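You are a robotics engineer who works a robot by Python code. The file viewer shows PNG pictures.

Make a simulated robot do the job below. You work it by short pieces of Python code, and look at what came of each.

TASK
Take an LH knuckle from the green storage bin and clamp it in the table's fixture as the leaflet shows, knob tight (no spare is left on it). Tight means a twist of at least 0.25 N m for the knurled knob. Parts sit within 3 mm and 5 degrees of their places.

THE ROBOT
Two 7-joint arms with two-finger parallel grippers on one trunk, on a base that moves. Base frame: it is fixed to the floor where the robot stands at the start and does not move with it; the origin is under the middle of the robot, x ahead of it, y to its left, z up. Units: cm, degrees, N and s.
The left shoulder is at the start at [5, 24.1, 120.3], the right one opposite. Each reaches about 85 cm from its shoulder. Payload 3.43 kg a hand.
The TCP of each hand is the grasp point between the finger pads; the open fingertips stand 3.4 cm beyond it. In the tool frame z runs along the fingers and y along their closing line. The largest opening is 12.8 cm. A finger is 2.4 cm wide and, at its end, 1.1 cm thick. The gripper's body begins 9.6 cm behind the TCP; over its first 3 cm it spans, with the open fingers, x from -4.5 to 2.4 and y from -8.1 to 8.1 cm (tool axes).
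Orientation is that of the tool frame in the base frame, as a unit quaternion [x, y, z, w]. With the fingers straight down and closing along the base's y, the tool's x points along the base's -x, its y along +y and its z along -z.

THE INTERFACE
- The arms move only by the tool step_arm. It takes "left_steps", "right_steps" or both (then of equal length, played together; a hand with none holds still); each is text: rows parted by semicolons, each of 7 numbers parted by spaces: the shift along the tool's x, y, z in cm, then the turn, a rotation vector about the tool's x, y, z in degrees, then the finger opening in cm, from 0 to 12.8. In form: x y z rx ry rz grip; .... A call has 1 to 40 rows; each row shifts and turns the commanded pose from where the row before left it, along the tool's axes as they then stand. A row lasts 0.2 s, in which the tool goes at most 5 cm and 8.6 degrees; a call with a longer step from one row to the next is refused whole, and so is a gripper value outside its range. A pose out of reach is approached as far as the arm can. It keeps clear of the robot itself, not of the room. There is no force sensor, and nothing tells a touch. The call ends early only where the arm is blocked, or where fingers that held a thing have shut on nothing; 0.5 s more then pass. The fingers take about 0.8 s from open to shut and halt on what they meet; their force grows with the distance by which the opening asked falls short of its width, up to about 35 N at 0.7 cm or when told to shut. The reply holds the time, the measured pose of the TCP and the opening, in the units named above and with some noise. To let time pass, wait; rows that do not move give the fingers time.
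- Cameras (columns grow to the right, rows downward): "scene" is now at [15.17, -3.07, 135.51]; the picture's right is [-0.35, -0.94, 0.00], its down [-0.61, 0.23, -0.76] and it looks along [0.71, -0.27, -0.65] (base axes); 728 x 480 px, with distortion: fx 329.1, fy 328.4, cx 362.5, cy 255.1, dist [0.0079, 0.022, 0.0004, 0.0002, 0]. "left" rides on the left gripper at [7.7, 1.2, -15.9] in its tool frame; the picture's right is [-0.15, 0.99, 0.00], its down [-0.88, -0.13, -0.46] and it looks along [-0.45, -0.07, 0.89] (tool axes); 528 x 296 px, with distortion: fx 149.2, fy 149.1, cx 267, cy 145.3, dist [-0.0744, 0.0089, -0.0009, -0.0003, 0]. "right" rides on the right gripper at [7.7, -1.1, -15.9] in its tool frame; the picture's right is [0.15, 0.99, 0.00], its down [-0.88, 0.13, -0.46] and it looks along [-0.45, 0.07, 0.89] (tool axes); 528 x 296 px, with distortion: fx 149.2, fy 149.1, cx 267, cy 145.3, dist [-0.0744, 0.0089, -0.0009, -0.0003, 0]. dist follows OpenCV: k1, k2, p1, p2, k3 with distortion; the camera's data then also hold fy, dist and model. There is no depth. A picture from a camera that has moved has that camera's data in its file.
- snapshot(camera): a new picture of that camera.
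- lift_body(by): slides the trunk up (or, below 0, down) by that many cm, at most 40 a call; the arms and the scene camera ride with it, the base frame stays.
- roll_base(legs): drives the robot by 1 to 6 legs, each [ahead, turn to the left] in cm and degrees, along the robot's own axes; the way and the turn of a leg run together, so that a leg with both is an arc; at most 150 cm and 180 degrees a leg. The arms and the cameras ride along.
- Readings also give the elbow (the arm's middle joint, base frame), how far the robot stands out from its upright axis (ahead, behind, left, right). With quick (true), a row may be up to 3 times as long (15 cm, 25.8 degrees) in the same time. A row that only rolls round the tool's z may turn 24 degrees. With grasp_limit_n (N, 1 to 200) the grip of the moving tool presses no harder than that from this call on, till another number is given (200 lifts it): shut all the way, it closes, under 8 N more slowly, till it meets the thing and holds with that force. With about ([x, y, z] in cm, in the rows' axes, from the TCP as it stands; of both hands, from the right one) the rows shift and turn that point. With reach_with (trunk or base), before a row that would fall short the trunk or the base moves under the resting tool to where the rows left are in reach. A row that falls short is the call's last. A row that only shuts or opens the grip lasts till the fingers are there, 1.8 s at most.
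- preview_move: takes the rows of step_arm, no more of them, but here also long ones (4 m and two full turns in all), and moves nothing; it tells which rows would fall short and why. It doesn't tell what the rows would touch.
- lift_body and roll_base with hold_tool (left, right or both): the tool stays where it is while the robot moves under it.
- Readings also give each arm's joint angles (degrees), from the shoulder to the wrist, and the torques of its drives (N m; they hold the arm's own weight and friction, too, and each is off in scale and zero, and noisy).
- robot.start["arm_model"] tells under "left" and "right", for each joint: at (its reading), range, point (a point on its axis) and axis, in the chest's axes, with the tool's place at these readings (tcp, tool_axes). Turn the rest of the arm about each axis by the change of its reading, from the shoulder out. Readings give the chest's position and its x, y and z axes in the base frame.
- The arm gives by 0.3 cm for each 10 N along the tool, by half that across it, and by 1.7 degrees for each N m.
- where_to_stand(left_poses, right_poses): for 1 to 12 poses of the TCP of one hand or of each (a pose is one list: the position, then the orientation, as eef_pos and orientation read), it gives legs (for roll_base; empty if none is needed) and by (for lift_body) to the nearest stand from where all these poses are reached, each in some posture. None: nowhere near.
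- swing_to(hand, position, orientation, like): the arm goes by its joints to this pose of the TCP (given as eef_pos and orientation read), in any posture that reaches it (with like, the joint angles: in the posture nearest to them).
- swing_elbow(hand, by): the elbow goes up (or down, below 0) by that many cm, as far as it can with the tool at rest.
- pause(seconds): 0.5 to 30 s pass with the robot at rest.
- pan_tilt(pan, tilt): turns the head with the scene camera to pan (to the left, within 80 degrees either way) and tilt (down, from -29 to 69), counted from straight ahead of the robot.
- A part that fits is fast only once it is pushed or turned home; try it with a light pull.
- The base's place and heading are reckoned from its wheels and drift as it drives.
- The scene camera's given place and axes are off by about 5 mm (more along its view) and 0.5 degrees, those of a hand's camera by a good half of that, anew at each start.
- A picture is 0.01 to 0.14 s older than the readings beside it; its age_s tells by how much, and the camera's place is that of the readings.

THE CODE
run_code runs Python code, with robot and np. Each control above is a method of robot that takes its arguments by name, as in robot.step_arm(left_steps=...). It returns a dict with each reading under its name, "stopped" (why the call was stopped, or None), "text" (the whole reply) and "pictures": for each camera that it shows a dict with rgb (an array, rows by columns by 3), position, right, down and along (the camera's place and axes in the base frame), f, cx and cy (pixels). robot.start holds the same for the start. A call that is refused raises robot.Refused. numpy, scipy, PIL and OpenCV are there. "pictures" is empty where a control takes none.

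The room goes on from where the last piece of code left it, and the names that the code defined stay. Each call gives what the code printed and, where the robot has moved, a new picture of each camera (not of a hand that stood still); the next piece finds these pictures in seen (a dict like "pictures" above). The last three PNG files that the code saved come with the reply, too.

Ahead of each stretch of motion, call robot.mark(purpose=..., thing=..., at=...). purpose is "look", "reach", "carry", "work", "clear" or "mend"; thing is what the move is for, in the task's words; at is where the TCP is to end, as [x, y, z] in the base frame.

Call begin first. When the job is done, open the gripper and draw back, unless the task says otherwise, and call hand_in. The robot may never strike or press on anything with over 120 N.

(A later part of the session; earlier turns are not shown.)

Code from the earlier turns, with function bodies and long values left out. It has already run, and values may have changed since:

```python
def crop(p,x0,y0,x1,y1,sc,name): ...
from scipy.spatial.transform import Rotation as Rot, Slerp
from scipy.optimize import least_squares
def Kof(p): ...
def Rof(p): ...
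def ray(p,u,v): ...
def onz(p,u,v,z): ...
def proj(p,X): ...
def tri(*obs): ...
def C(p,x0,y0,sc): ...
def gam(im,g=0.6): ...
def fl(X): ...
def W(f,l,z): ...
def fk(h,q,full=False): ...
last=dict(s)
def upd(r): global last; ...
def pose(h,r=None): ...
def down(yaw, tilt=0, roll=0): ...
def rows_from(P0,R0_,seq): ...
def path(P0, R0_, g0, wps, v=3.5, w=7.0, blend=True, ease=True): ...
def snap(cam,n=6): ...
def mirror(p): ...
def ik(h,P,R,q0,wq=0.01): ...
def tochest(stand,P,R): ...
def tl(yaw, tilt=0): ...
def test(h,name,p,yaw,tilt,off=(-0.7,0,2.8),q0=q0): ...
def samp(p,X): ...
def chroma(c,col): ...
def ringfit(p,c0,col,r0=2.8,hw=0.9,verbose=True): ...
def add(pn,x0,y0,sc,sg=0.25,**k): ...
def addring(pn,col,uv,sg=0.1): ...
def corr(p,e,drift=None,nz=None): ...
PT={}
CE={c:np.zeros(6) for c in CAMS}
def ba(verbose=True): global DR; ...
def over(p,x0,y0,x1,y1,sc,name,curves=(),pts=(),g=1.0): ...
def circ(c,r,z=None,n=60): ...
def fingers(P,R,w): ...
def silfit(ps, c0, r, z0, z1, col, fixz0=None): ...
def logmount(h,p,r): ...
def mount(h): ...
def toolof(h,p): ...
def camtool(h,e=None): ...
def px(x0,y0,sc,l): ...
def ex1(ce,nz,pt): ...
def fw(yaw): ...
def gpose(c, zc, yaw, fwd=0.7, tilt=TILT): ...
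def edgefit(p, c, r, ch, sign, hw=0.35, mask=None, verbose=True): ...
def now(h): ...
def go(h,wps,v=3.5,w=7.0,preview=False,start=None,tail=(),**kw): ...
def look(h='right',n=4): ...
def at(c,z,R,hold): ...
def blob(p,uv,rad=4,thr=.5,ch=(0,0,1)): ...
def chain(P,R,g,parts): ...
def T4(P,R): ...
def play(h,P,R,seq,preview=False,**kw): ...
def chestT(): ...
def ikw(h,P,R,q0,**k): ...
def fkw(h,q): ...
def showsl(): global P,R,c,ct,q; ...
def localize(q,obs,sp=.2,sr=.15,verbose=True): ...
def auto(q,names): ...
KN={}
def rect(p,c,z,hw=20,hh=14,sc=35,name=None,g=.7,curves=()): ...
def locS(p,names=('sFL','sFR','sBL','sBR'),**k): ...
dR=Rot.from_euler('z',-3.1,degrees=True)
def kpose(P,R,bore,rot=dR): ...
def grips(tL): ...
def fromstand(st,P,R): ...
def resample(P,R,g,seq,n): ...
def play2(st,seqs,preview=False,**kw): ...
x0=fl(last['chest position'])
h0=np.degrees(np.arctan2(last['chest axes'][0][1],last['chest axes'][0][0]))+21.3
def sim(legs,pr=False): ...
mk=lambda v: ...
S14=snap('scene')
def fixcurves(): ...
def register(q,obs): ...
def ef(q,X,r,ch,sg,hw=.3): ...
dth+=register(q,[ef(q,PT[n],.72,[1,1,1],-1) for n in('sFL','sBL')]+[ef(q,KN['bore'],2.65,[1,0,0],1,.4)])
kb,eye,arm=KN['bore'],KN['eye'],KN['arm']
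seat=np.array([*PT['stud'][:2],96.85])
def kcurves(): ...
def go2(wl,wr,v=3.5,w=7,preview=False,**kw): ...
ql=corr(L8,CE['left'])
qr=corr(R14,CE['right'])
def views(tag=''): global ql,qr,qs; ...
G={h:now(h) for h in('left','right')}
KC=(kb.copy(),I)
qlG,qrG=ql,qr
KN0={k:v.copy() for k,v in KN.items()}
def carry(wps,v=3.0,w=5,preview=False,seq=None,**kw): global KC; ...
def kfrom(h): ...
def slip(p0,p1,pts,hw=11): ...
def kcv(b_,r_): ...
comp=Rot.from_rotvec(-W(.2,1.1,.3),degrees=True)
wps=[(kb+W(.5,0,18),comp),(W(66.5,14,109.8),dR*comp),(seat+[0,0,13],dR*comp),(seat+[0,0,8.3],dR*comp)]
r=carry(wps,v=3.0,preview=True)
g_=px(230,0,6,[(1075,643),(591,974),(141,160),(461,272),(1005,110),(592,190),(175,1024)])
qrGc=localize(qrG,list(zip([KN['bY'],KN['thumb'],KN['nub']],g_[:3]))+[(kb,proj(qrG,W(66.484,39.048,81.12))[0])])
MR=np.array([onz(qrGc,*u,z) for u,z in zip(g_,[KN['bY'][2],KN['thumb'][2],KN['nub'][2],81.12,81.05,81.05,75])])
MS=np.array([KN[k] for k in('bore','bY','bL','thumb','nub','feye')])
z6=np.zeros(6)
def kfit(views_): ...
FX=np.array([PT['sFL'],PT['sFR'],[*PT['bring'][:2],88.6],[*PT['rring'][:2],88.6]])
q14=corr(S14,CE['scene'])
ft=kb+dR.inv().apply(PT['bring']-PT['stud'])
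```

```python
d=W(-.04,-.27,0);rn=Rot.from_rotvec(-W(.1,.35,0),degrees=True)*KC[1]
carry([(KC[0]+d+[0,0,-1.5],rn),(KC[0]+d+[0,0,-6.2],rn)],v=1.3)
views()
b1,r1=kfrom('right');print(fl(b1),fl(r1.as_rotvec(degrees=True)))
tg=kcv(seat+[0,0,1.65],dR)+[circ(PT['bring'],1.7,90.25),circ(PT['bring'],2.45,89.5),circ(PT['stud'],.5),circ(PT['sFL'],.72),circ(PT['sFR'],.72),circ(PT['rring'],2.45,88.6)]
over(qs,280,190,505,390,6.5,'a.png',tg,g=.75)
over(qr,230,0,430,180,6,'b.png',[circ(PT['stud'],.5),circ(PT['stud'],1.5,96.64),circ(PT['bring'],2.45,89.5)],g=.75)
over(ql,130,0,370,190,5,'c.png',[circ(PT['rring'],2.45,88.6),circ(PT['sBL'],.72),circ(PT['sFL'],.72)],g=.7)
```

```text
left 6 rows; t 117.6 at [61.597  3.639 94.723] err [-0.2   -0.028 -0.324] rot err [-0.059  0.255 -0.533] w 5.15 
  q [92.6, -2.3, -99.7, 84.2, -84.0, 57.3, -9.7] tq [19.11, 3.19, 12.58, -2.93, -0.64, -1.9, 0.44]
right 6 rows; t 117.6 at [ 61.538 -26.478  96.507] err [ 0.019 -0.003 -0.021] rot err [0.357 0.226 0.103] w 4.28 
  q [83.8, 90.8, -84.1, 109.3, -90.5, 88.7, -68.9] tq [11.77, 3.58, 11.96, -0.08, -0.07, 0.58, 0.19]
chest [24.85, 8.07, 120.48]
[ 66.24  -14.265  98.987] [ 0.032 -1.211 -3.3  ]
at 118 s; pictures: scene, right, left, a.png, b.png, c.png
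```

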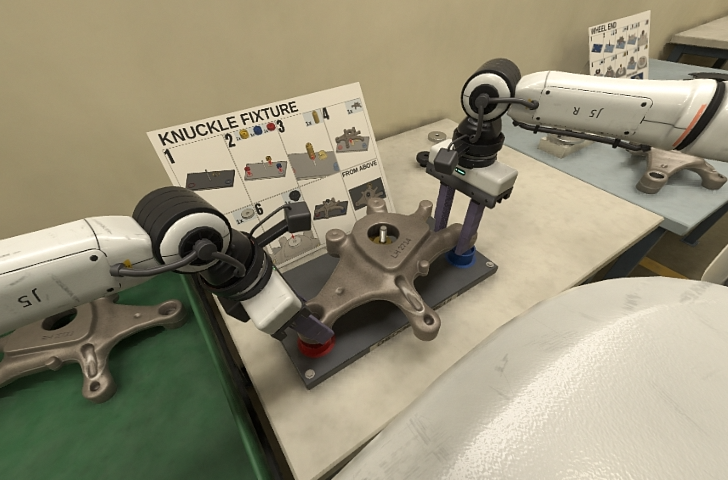

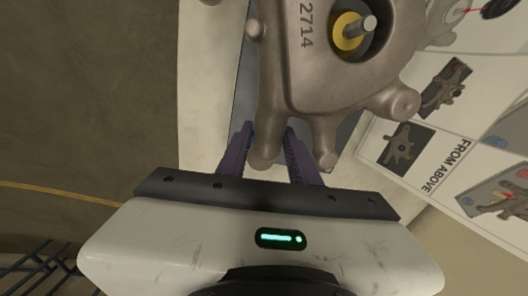

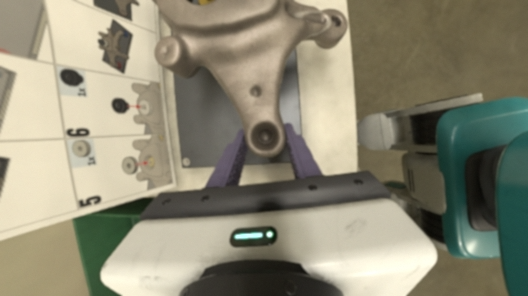

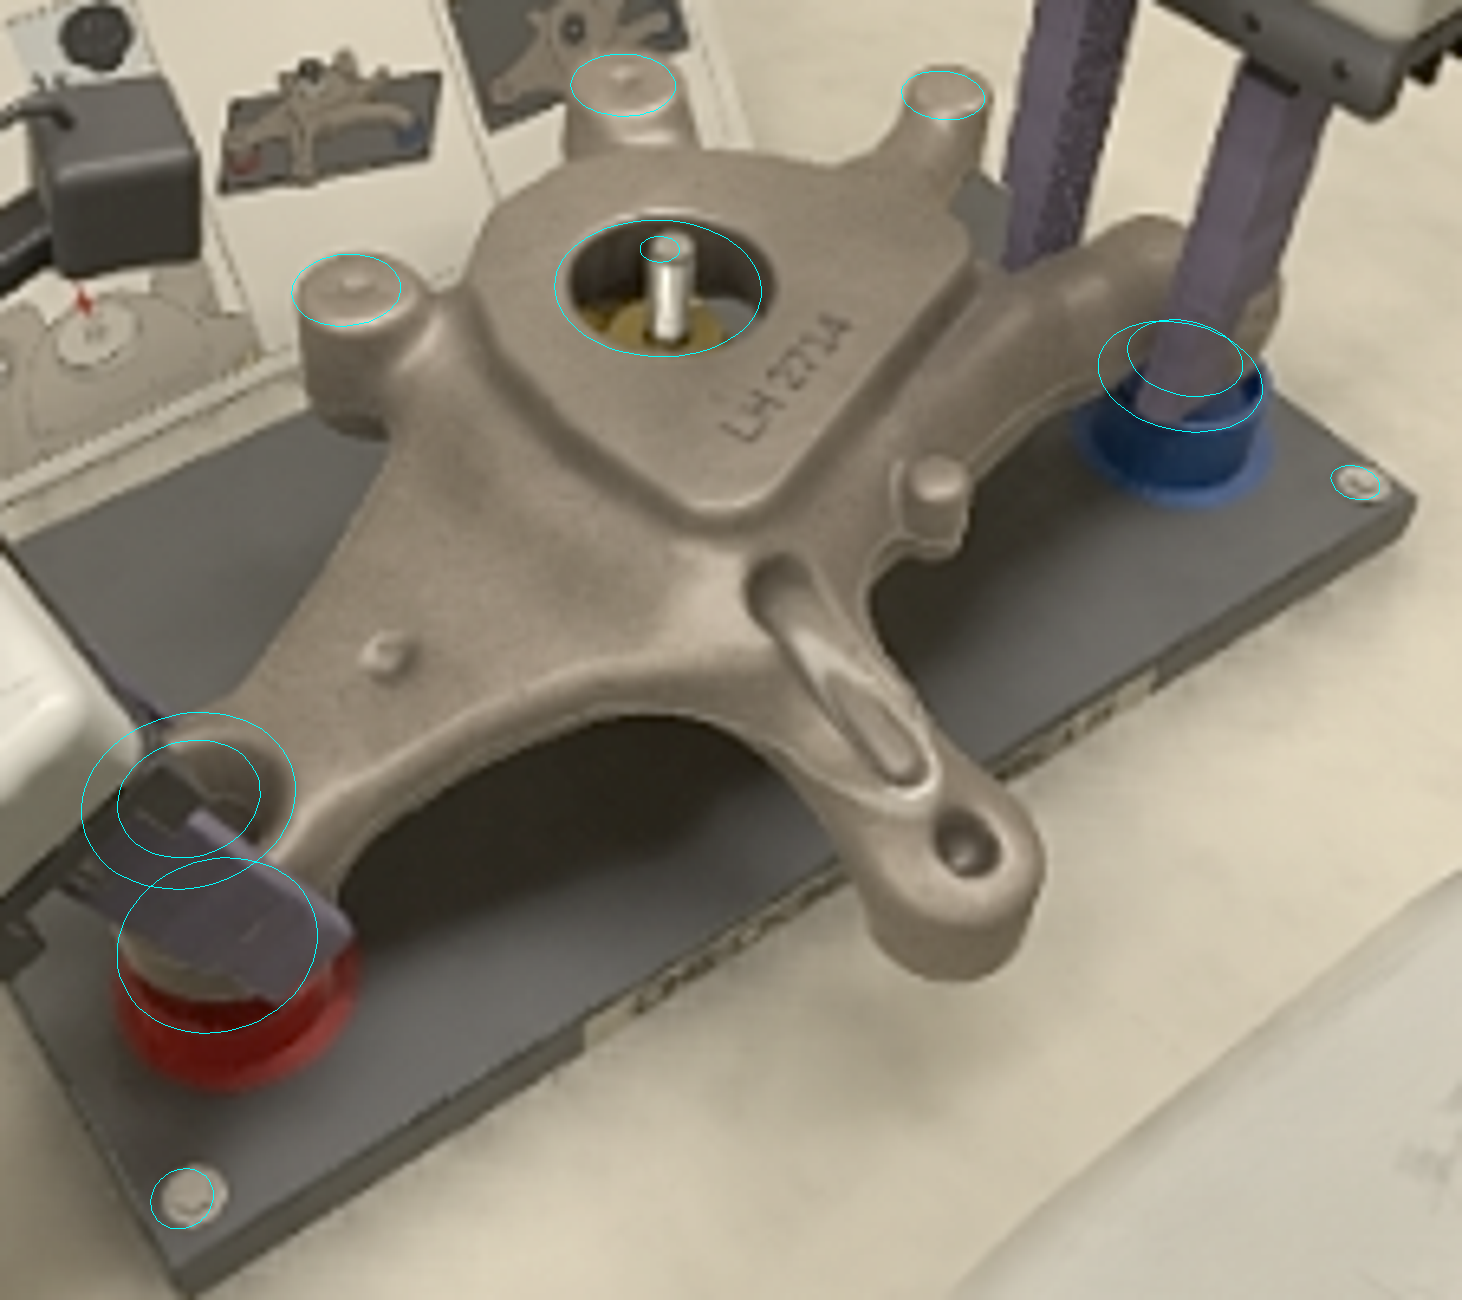

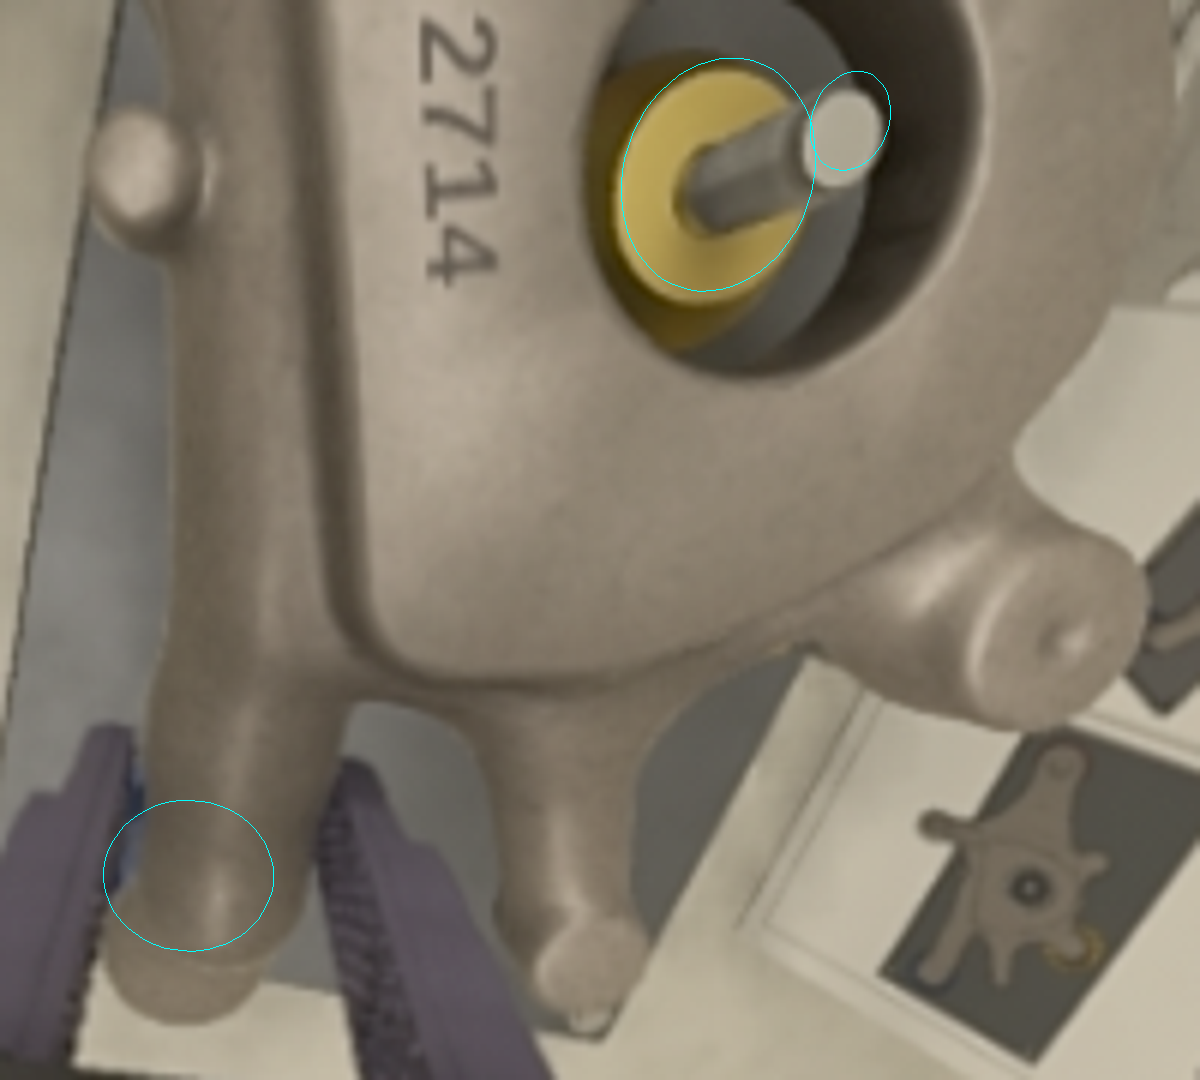

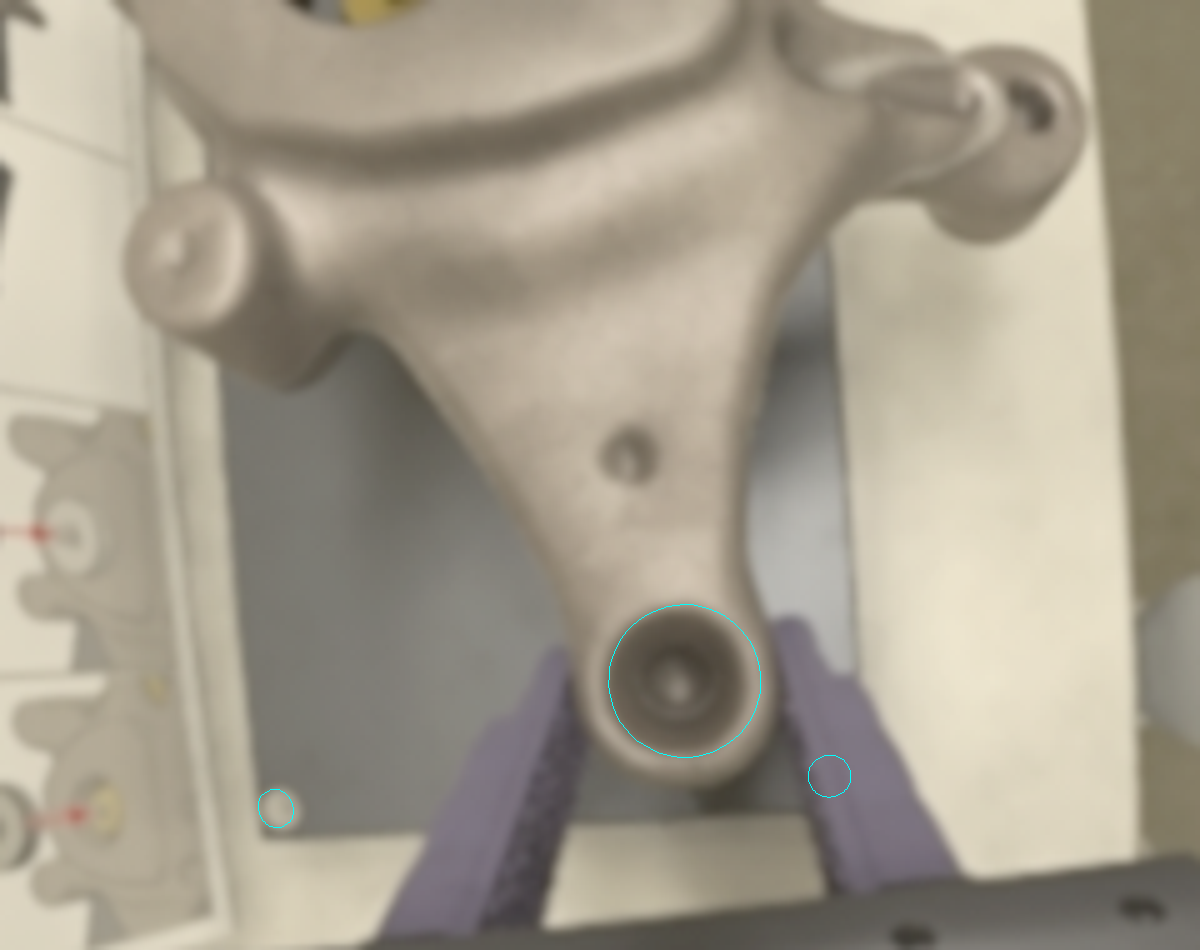

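```python
b_,r_,(qsc,qrc)=kfit([(qs,MS,px(280,190,6.5,[(670,282),(628,84),(357,289),(949,93),(934,477),(968,847)]),np.array([PT['sFL'],PT['sFR'],PT['stud']]),px(280,190,6.5,[(194,1194),(1362,485),(673,245)])),
 (qr,MR,px(230,0,6,[(1061,632),(591,963),(141,163),(456,271),(987,110),(583,190),(180,1023)]),np.array([PT['stud'],PT['sBR']]),px(230,0,6,[(843,138),(589,1017)]))])
X=b_+r_.apply([*ft[:2],72.9]-kb);print('arm foot',fl(X-[*PT['bring'][:2],88.6]))
```

```text
res [-1.   1.5  0.5 -0.9 -0.7  0.1 -0.2 -0.4  4.   0.4 -3.  -4.6 -0.1  0.1  1.1 -0.5 -0.1  1.8  0.3 -0.7 -0.1  0.4 -0.5  0.5  0.1  0.4 -0.5 -0.5  0.3
  0.2 -1.  -0.7  0.5  0.2  0.2 -0.5  1.   1.3 -0.1 -0.8  0.7  0.3  0.2  0.3  0.2  1.  -0.   1.1  0.3  0.8 -1.5 -0.   0.3  0.3]
sd [0.04  0.02  0.057 0.257 0.278 0.164]
bore-seat [-0.022  0.13   1.695] rot vs target [-0.259 -0.607  0.48 ]
eye foot [-0.084  0.025  1.605]
bY foot [-0.035  0.085  1.83 ]
arm foot [0.206 0.055 1.754]
at 118 s; pictures: none, as the robot has not moved
```

```python
d=W(0.0,-.09,0);rn=Rot.from_rotvec(W(.2,.4,-.4),degrees=True)*KC[1];K0=KC[0]+d
rl=Rot.from_rotvec(W(0,.5,0),degrees=True)*rn
carry(None,seq=[(K0-[0,0,.25],rn,0),(K0-[0,0,.65],rn,0),(K0-[0,0,1.1],rn,0),(K0-[0,0,1.5],rn,0),(K0-[0,0,1.8],rn,0),(K0-[0,0,2.05]+W(.03,0,0),rl,0)])
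views()
b1,r1=kfrom('right');print(fl(b1),fl(r1.as_rotvec(degrees=True)))
tg=kcv(seat,dR)+[circ(PT['bring'],2.45,89.5),circ(PT['stud'],.5),circ(PT['sFL'],.72),circ(PT['sFR'],.72),circ(PT['rring'],2.45,88.6)]
over(qs,280,190,505,390,6.5,'a.png',tg,g=.75)
over(qr,230,0,430,180,6,'b.png',[],g=.75)
over(ql,130,0,370,190,5,'c.png',[circ(PT['sBL'],.72),circ(PT['sFL'],.72)],g=.7)
```

```text
left 6 rows; t 119.1 at [61.766  3.558 93.566] err [-0.126 -0.064  0.438] rot err [ 0.324 -0.327 -0.472] w 5.15 
  q [91.2, -3.4, -100.5, 82.2, -84.3, 57.1, -11.0] tq [14.7, 1.83, 7.61, -3.81, -0.57, -1.18, 0.58]
right 6 rows; t 119.1 at [ 61.528 -26.589  94.821] err [ 0.101 -0.066  0.311] rot err [ 0.162 -0.19  -0.054] w 4.28 
  q [81.7, 90.2, -85.4, 108.4, -91.5, 85.9, -68.7] tq [9.45, 2.03, 10.23, 0.71, 0.37, 0.64, 0.13]
chest [24.7, 8.19, 120.57]
[ 66.368 -14.423  97.261] [ 0.015 -0.725 -3.855]
at 119 s; pictures: scene, right, left, a.png, b.png, c.png
```

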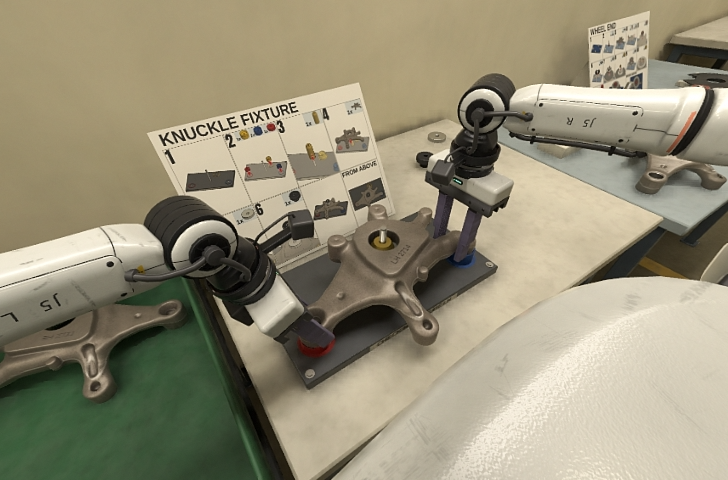

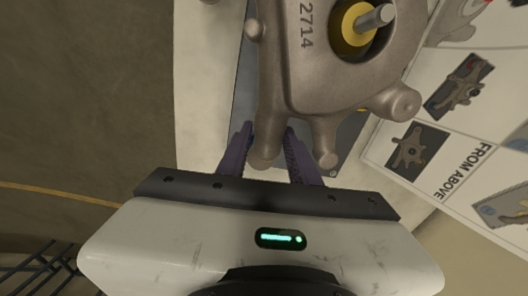

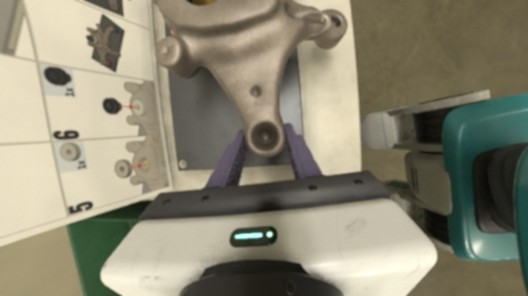

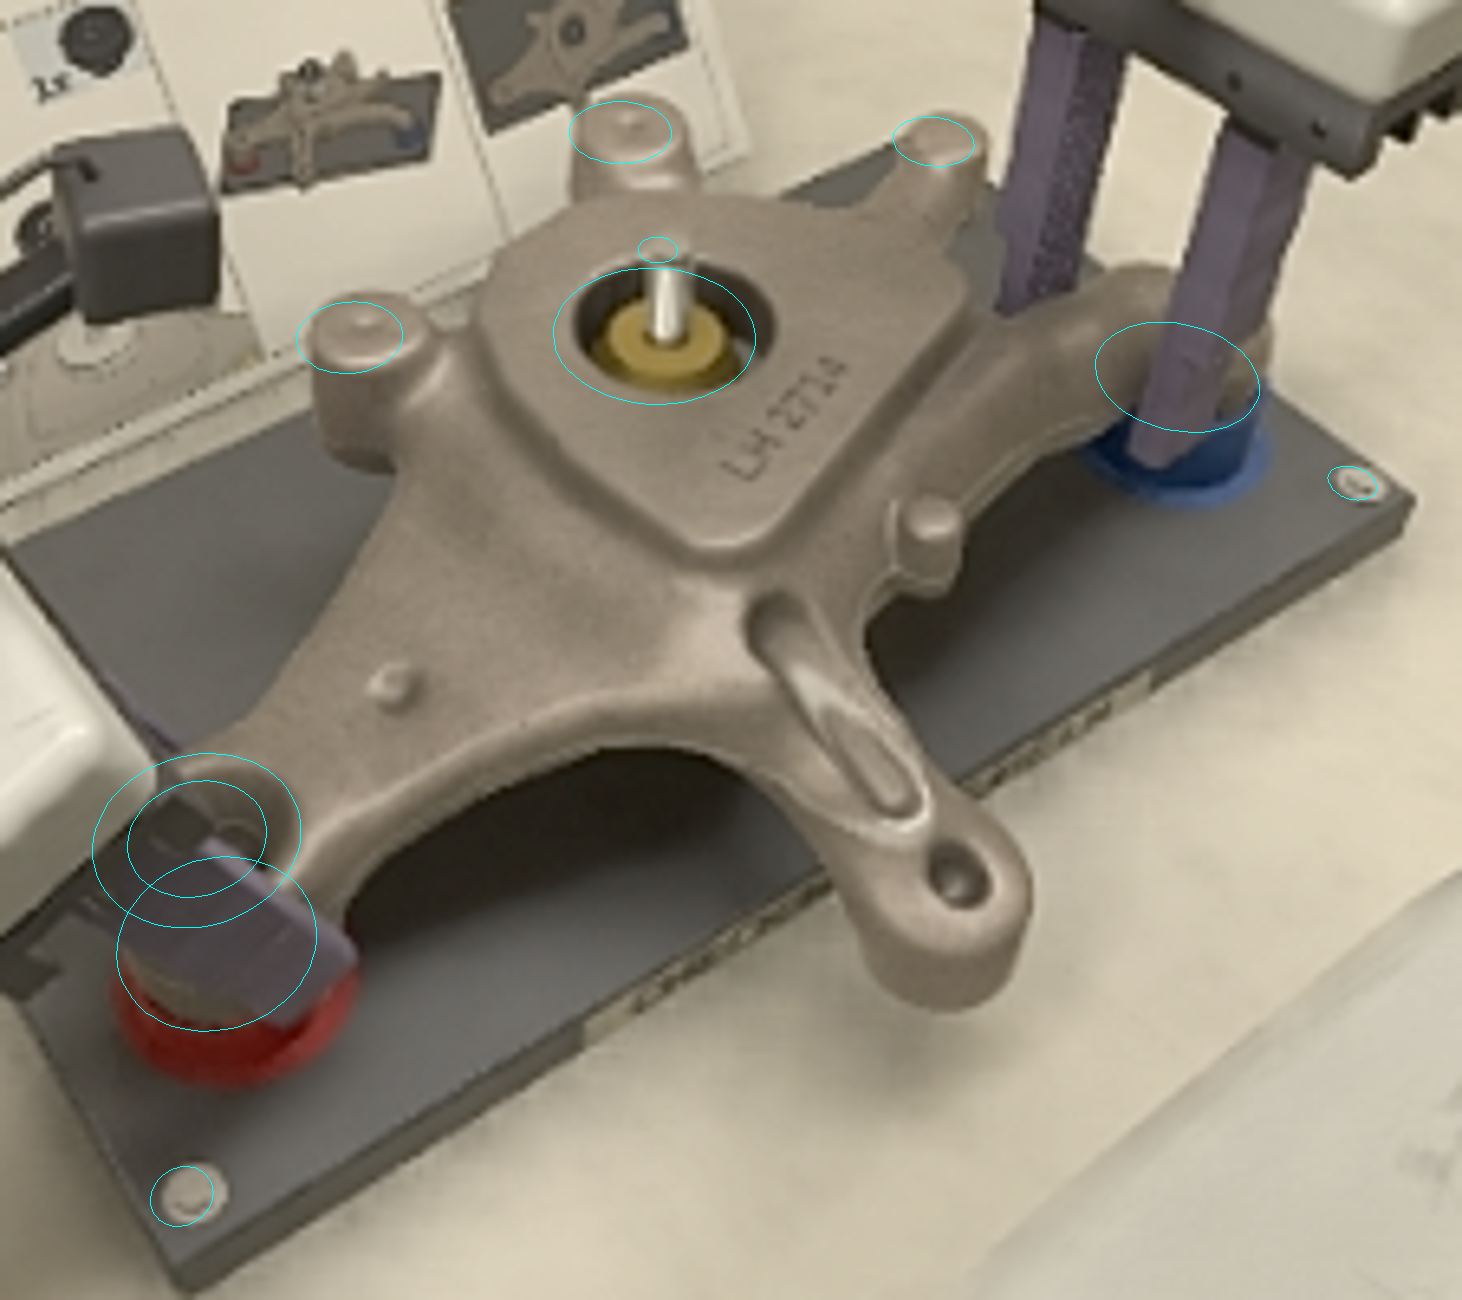

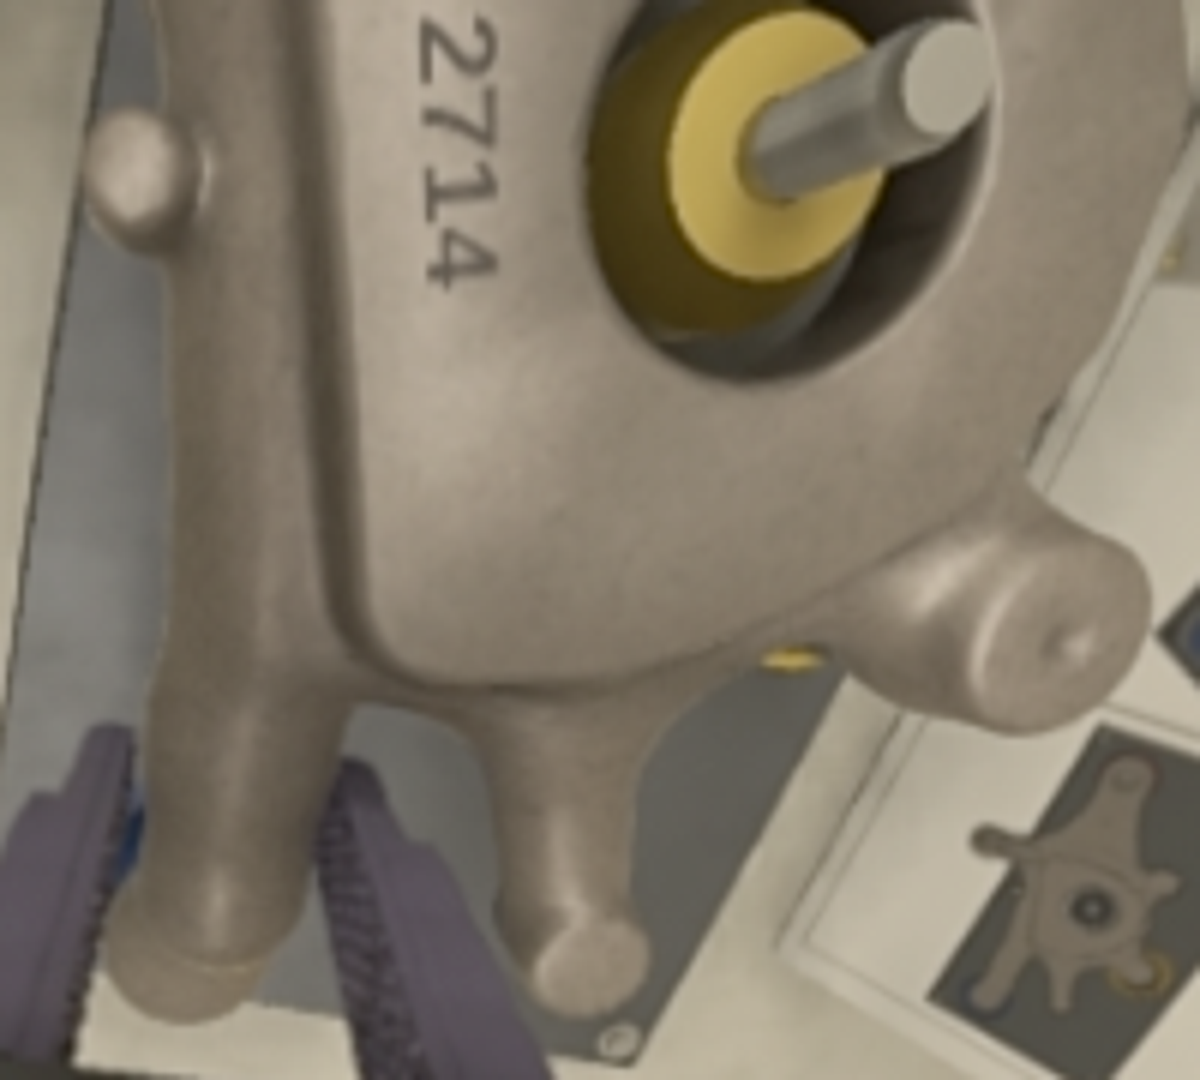

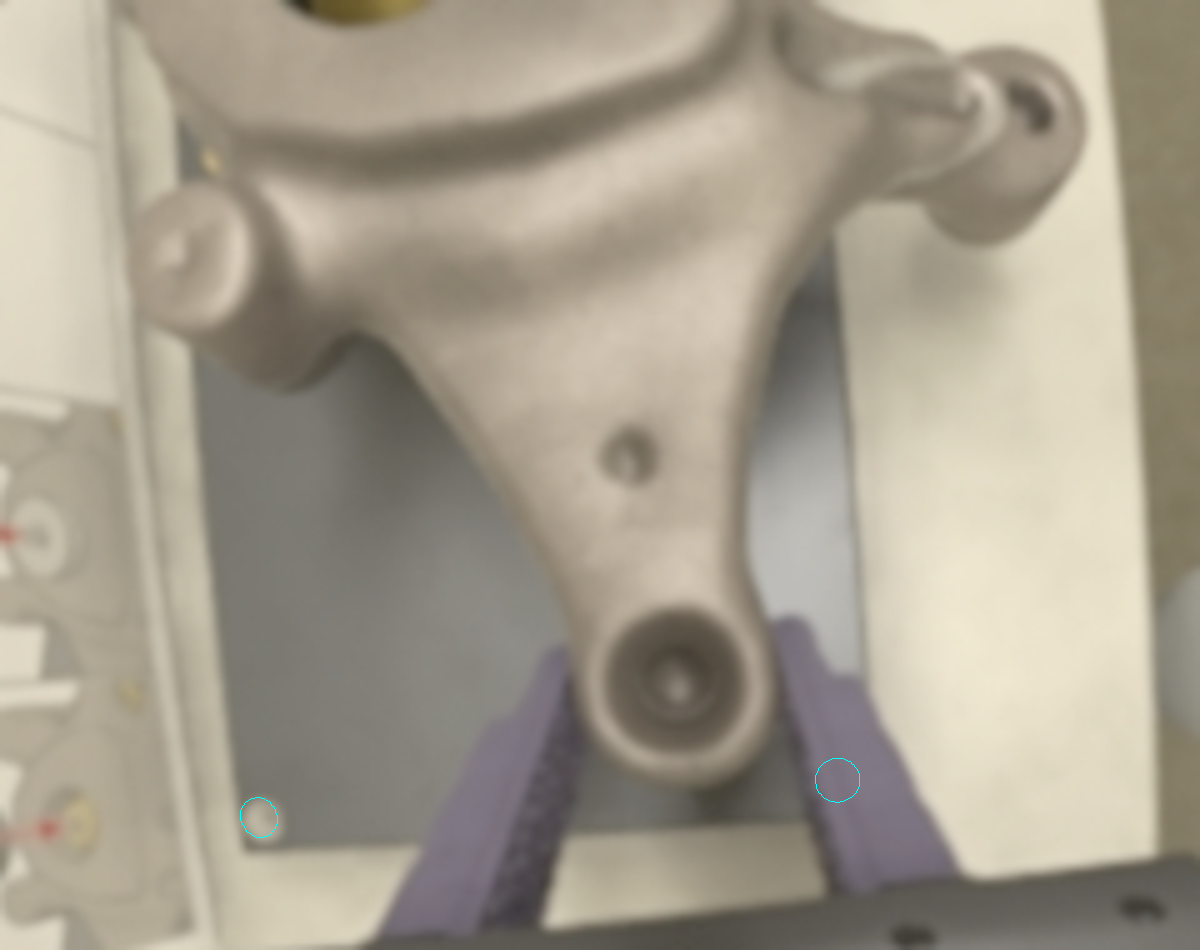

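```python
b_,r_,(qsc,qrc)=kfit([(qs,MS,px(280,190,6.5,[(673,323),(632,128),(368,328),(946,138),(929,519),(958,878)]),np.array([PT['sFL'],PT['sFR'],PT['stud'],[*PT['stud'][:2],96.64]]),px(280,190,6.5,[(194,1192),(1360,485),(671,246),(666,339)])),
 (qr,MR,px(230,0,6,[(1063,636),(592,966),(138,166),(456,274),(993,110),(585,190),(180,1022)]),np.array([PT['stud'],PT['sBR'],[*PT['stud'][:2],96.64]]),px(230,0,6,[(949,77),(619,1043),(780,150)]))])
X=b_+r_.apply([*ft[:2],72.9]-kb);print('arm foot',fl(X-[*PT['bring'][:2],88.6]))
```

```text
res [-1.5  1.9  0.9 -0.6 -1.3  0.3  0.3  0.   3.4 -0.3 -3.  -3.9 -0.1  0.2  0.8 -0.6 -0.   1.6  0.1 -0.3  1.1 -0.9 -0.5  0.2 -0.3  0.1  0.   0.4 -0.5
 -0.5 -0.1  1.  -0.8 -0.4 -0.1 -0.5 -0.1 -0.6  0.7  0.8  1.   1.1 -0.1 -0.6  0.6  0.4 -0.2  0.5  0.2  0.7 -0.2  0.9  0.1  0.7 -0.9  0.2  0.2  0.4]
sd [0.036 0.018 0.052 0.255 0.281 0.158]
bore-seat [-0.002 -0.078  0.129] rot vs target [ 0.169 -0.246 -0.047]
eye foot [ 0.035 -0.082  0.189]
bY foot [-0.11  -0.134  0.178]
arm foot [ 0.02  -0.05   0.089]
at 119 s; pictures: none, as the robot has not moved
```

```python
KS=(b_.copy(),r_)
st={h:kpose(*G[h],*KC) for h in G};(PL,RL),(PR,RR)=st['left'],st['right']
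c_,Rc=chestT()
pl=c_+Rc.apply([36,26,0]);pl[2]=108
pr=c_+Rc.apply([37,-50,0]);pr[2]=107
seqs={'left':[(PL,RL,7.3)],'right':[(PR,RR,6.0)]}
s2={'left':path(PL,RL,7.3,[(PL+[0,0,6]+W(0,1,0),RL,7.3),(pl,RL,7.3)],3.5),'right':path(PR,RR,6,[(PR+[0,0,8],RR,6),(pr,tl(45,15),8.2)],2.2)}
r=play2(st,s2,True)
if 'every row' in r['text']:
    robot.mark(purpose='clear',thing='LH knuckle',at=pr.round(1).tolist())
    play2(st,seqs);play2(st,s2)
    views()
    qq=locS(snap('scene'),names=('sFL','sFR','sBL'))
    over(qq,280,190,505,390,6.5,'a.png',kcv(seat+[0,0,.13],dR)+[circ(PT['bring'],2.45,89.5),circ(PT['stud'],.5),circ(PT['rring'],2.45,88.6)],g=.75)
```

```text
16 every row is in reach
left 1 rows; t 120.9 at [61.916  3.645 92.955] err [ 0.025  0.024 -0.173] rot err [ 0.278  0.086 -0.028] w 7.27 
  q [90.3, -3.5, -100.7, 81.4, -84.1, 56.9, -11.4] tq [13.46, -0.52, 6.5, -0.51, 0.21, -0.32, -0.14]
right 1 rows; t 120.9 at [ 61.546 -26.557  94.416] err [ 0.119 -0.033 -0.094] rot err [-0.297  0.031 -0.04 ] w 5.97 
  q [81.2, 89.8, -85.6, 108.2, -91.9, 85.8, -68.5] tq [6.17, 1.5, 6.65, 0.08, -0.05, -0.13, -0.01]
chest [24.67, 8.17, 120.47]
left 16 rows; t 124.6 at [ 52.686  46.672 108.162] err [-0.089  0.064  0.162] rot err [ 0.084  0.047 -0.01 ] w 7.27 
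  q [106.4, 75.8, -89.1, 118.3, -61.2, 87.4, -49.2] tq [7.14, -2.79, 5.31, -2.24, 0.35, -0.15, -0.07]
right 16 rows; t 124.6 at [ 62.772 -28.583 106.891] err [ 0.178  0.179 -0.109] rot err [ 0.062  0.278 -0.379] w 8.15 
  q [97.2, 95.7, -79.2, 101.7, -78.9, 95.1, -30.0] tq [5.1, -1.72, 6.79, -0.01, 0.1, -0.18, -0.02]
chest [24.61, 8.28, 120.23]
loc [0.024 0.221 0.08 ] [ 0.023 -0.021  0.108] res px [-0.04  0.03  0.02 -0.07 -0.02  0.03]
at 125 s; pictures: scene, right, left, a.png
```

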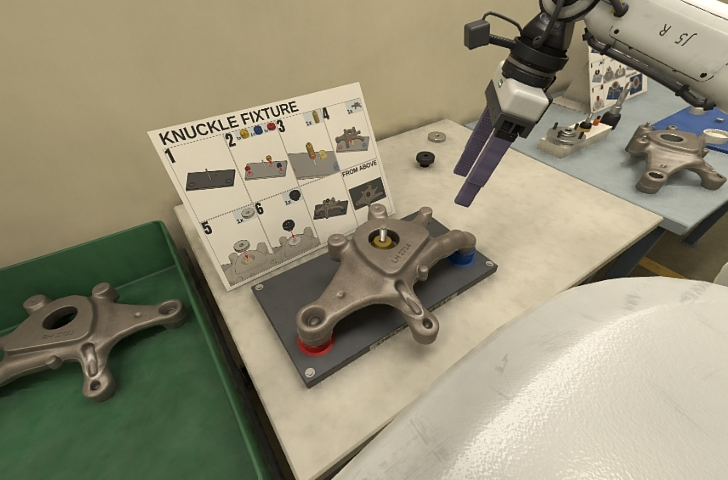

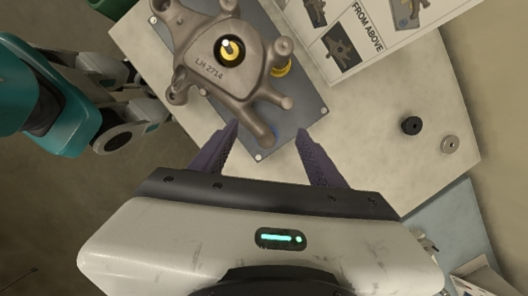

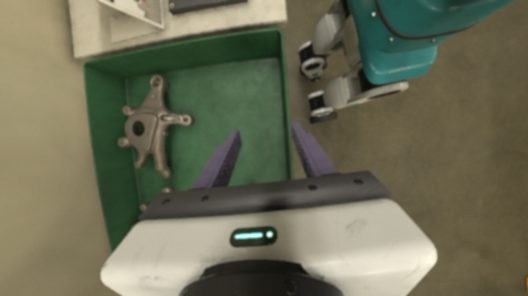

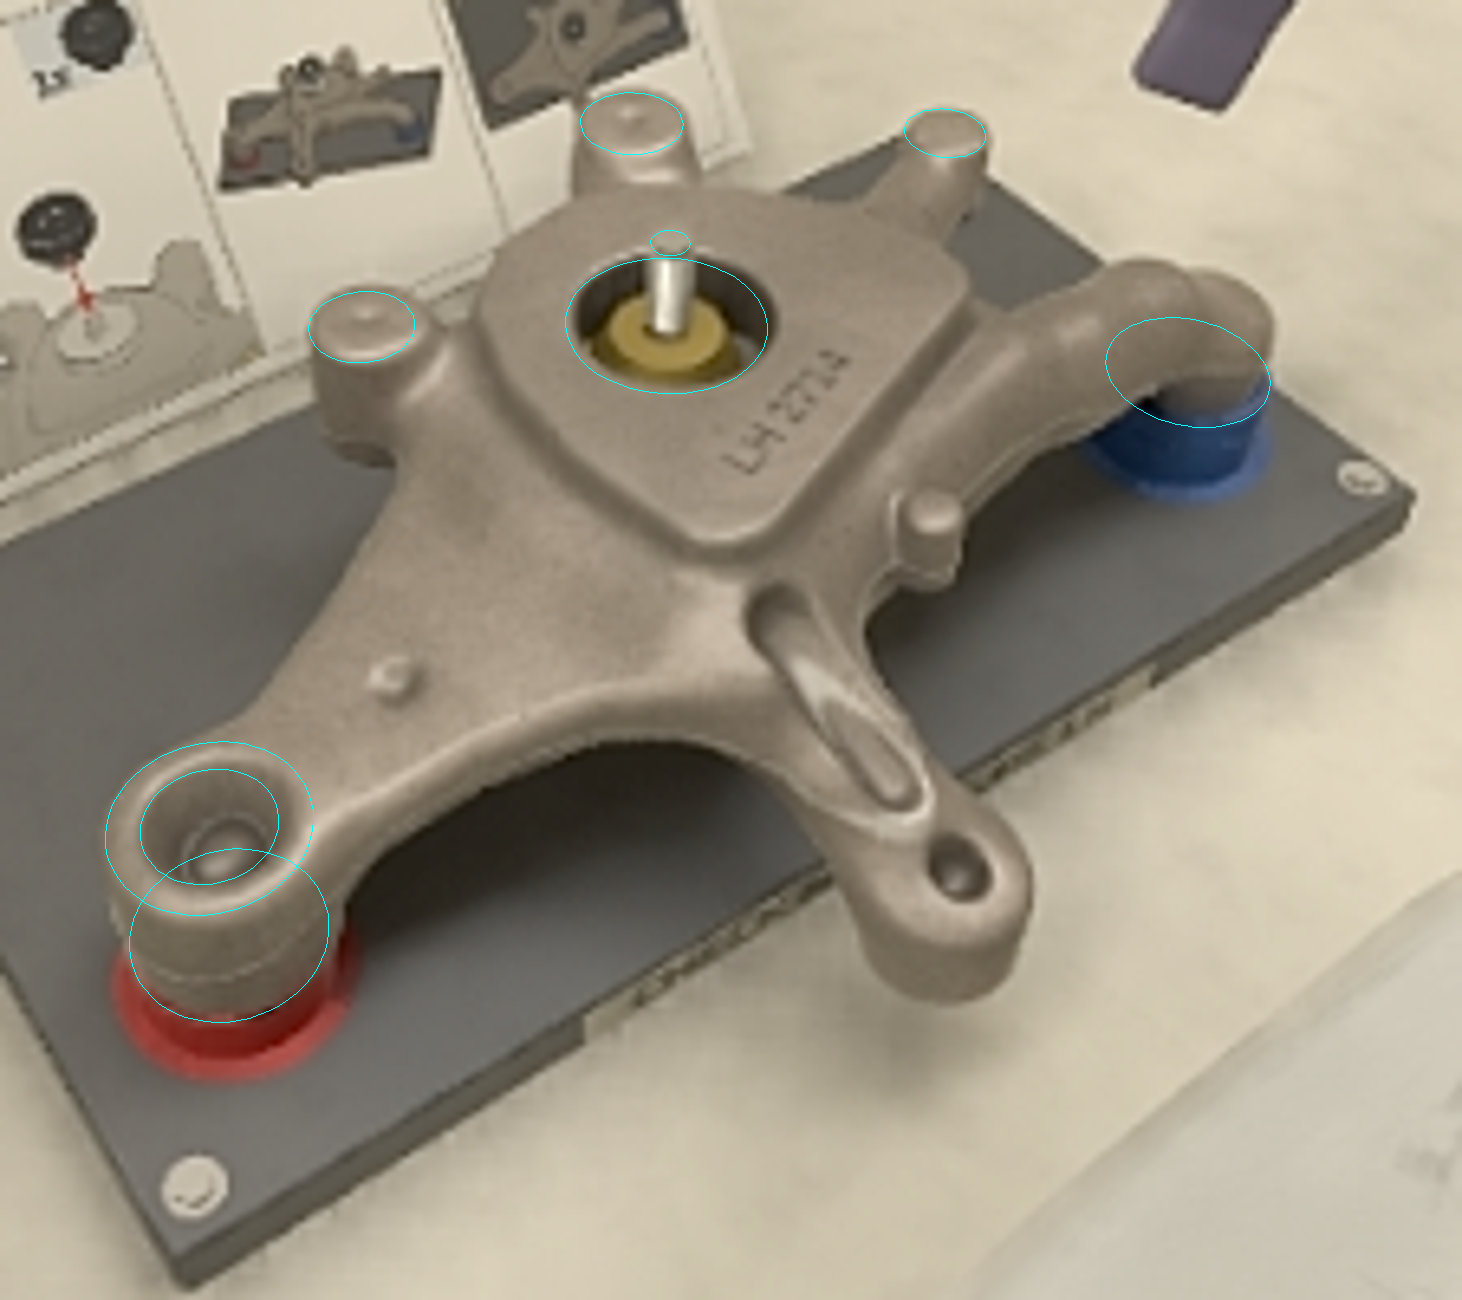

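```python
def stand(): 
    global x0,h0
    x0=fl(last['chest position']);h0=np.degrees(np.arctan2(last['chest axes'][0][1],last['chest axes'][0][0]))+21.3;print('stand',x0,h0)
stand();print(fl(PT['wh']),fl(PT['kh']))
for k in KN: KN[k]=KS[0]+KS[1].apply(KN0[k]-kb)
robot.mark(purpose='reach',thing='washer',at=(PT['wh']+[0,0,2.8]).round(1).tolist())
r=upd(robot.roll_base(legs=[[-2,round(89-h0,1)],[-63,0]]));print(r['text'][:200]);stand()
```

```text
stand [ 19.921  16.654 120.23 ] 6.669002400850614
[105.891 -67.831  85.961] [ 95.462 -52.769  87.956]
t: 131.8
left_eef_pos: [-10.24, -9.13, 108.27]
left_orientation: [0.957, -0.214, 0.194, 0.038]
left_width: 7.27
left_joint angles: [106.3, 75.6, -89.0, 118.3, -61.3, 87.5, -48.9]
left_joint torques: [
stand [ 19.672 -47.95  120.22 ] 90.57965520055484
at 132 s; pictures: scene, right, left
```

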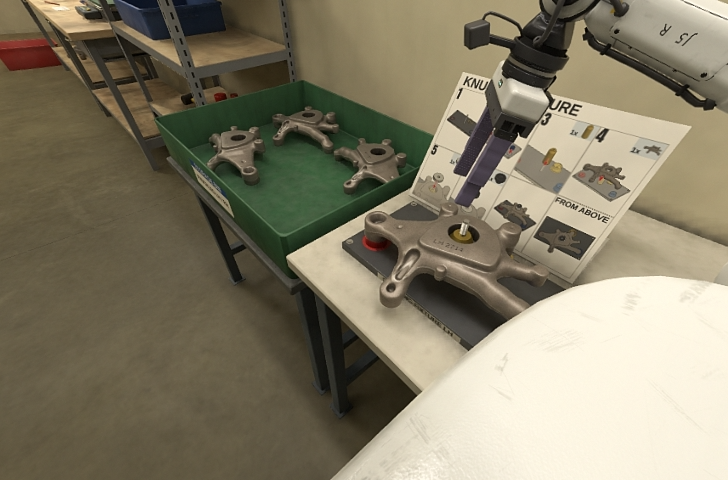

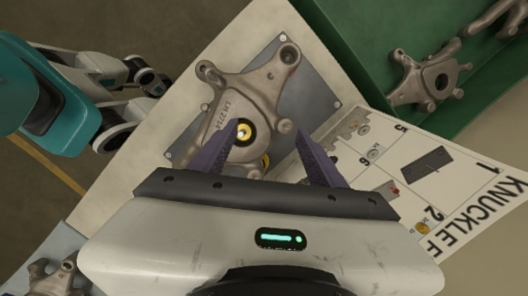

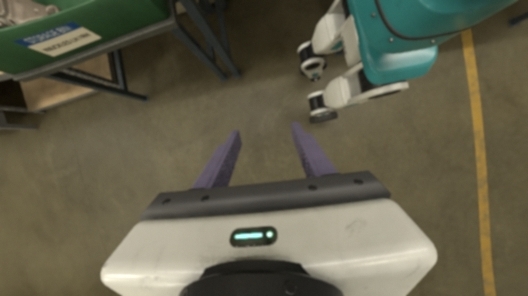

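```python
q=look('right')
obs=[(PT[n],blob(q,uv,rad=3.5)) for n,uv in(('sFL',(282.5,37.5)),('sBL',(336.5,103.5)),('sFR',(167.5,155.5)))]
dth+=register(q,obs);print(dth,fl(PT['stud']),fl(PT['wh']),fl(PT['sFR']))
edge_f=fl(PT['sFR'])[0]-12.0;print('edge',edge_f)
o=least_squares(lambda v:sim([[v[0],35+dth-h0]])[:1]-(edge_f-20.2),[10.]);legs=[[round(o.x[0],1),round(35+dth-h0,1)]];print(legs);sim(legs,True)
assert 3<legs[0][0]<18
r=upd(robot.roll_base(legs=legs));stand()
robot.mark(purpose='look',thing='washer',at=now('right')[0].round(1).tolist())
upd(robot.pan_tilt(pan=-22,tilt=42))
S16=snap('scene');q=corr(S16,CE['scene'])
over(q,0,0,728,480,2,'a.png',fixcurves()+kcurves()+[circ(PT['wh'],3),circ(PT['kh'],2.5)],g=.8)
```

```text
register [0.482 0.321 1.203] res [-0.03  0.07 -0.3   0.02  0.34 -0.2 ]
0.8608770060736657 [ 66.747 -13.462  99.739] [107.486 -66.463  85.961] [ 57.588 -33.664  87.055]
edge 45.588408938233634
[[np.float64(13.2), np.float64(-54.7)]]
[ 25.394 -36.607] 35.879655200555135
stand [ 25.49  -36.472 120.16 ] 34.755398584714996
at 136 s; pictures: scene, right, left, a.png
```

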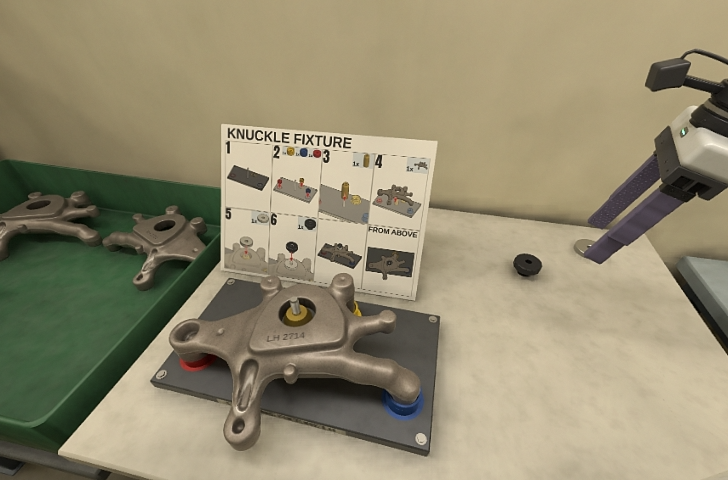

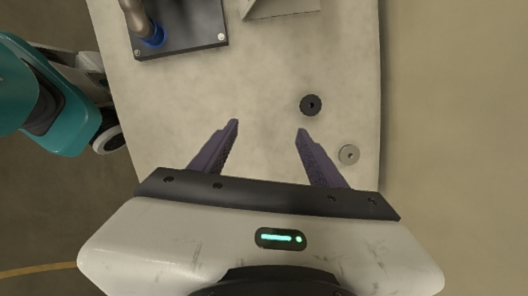

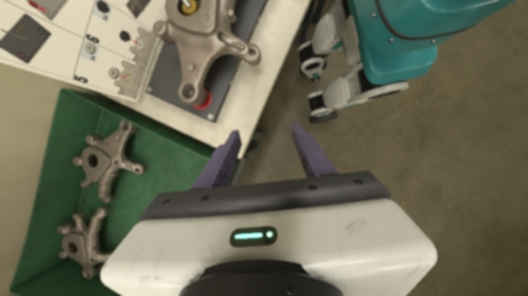

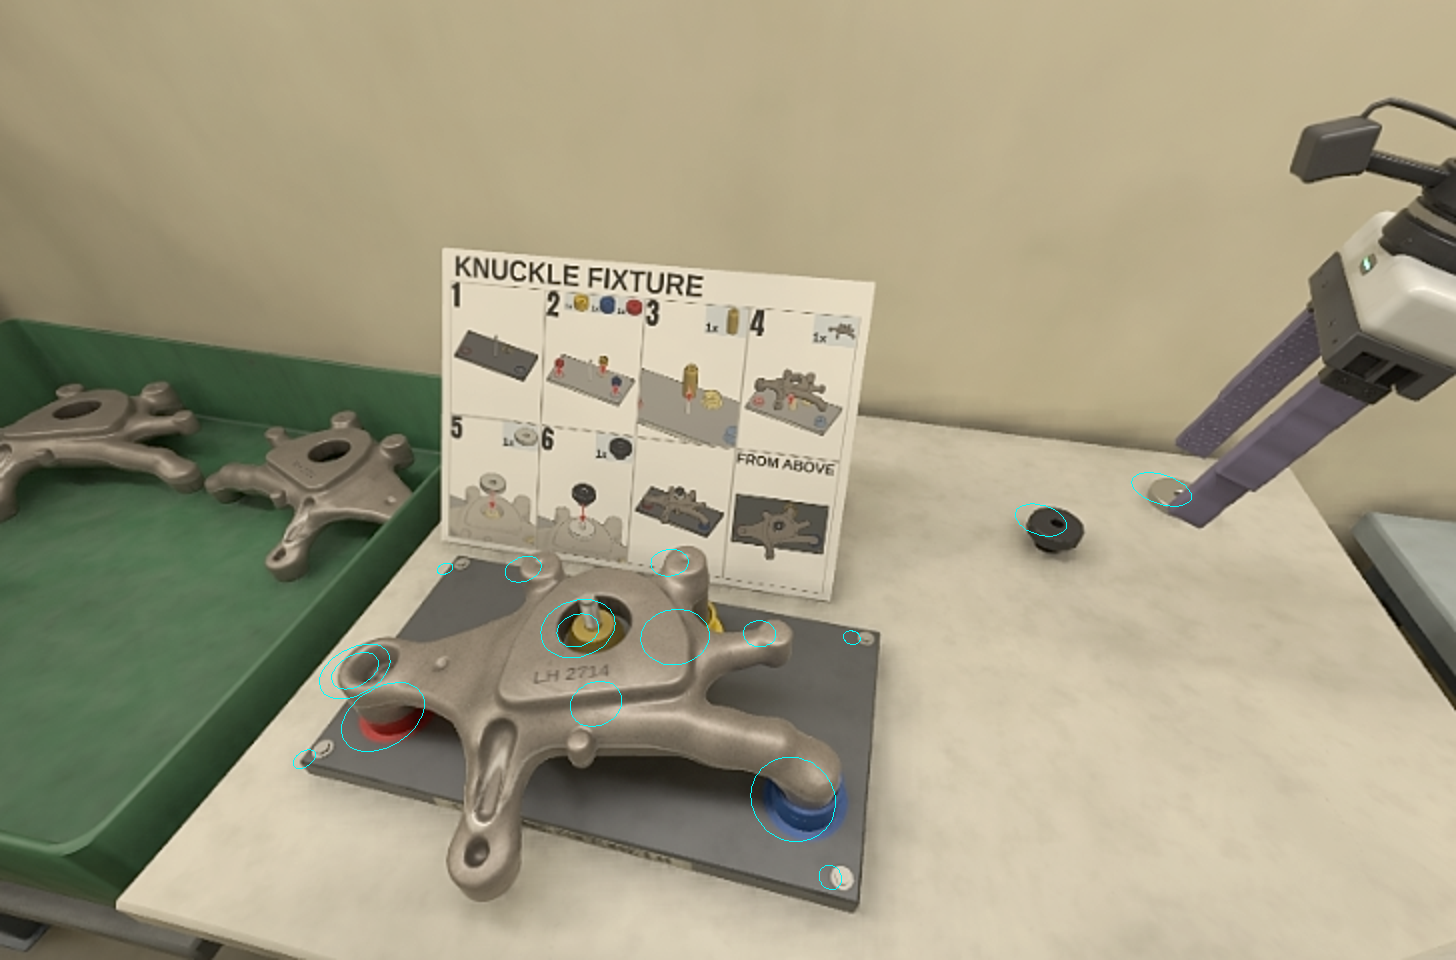

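```python
dth+=register(q,list(zip([PT[n] for n in('sFL','sFR','sBL','sBR')],px(0,0,2,[(322,748),(841,878),(461,563),(866,638)]))))
dth+=register(q,[ef(q,PT[n],.72,[1,1,1],-1) for n in('sFL','sFR','sBL','sBR')])
print(dth,[ (n,fl(PT[n])) for n in('stud','wh','kh')])
over(q,140,260,460,460,4.5,'a.png',kcurves()+[circ(PT['stud'],.5),circ(PT['stud'],1.5,96.64),circ(PT['bring'],2.45,89.5),circ(PT['yring'],2.45,89.5),circ(PT['rring'],2.45,88.6)],g=.75)
qr=look('right');over(qr,280,80,380,180,8,'b.png',[circ(PT['wh'],3),circ(PT['kh'],2.5)],g=.8)
Pg,Rg=gpose(PT['wh'],85.15,-5,fwd=.45)
wps=[(Pg+[0,0,6],Rg,8.4),(Pg+[0,0,2.5],Rg,8.4)]
r=go('right',wps+[(Pg,Rg,8.4)],preview=True)
print(ikw('right',Pg,Rg,[60,70,-50,40,-110,70,0]))
```

```text
register [ 0.205 -1.096 -1.315] res [ 0.14  0.03  0.08 -0.14  0.15  0.07 -0.4   0.35]
register [-0.044 -0.058  0.085] res [ 0.07 -0.04  0.11  0.03 -0.18 -0.16 -0.07  0.09]
-0.3692709112546422 [('stud', array([ 67.318, -14.458,  99.739])), ('wh', array([106.91 , -68.322,  85.961])), ('kh', array([ 96.488, -53.255,  87.956]))]
14 every row is in reach
(array([  50.991,   71.047,  -50.542,   51.608, -107.646,   62.591,   18.679]), np.float64(0.00019638519126969313))
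at 136 s; pictures: scene, a.png, b.png
```

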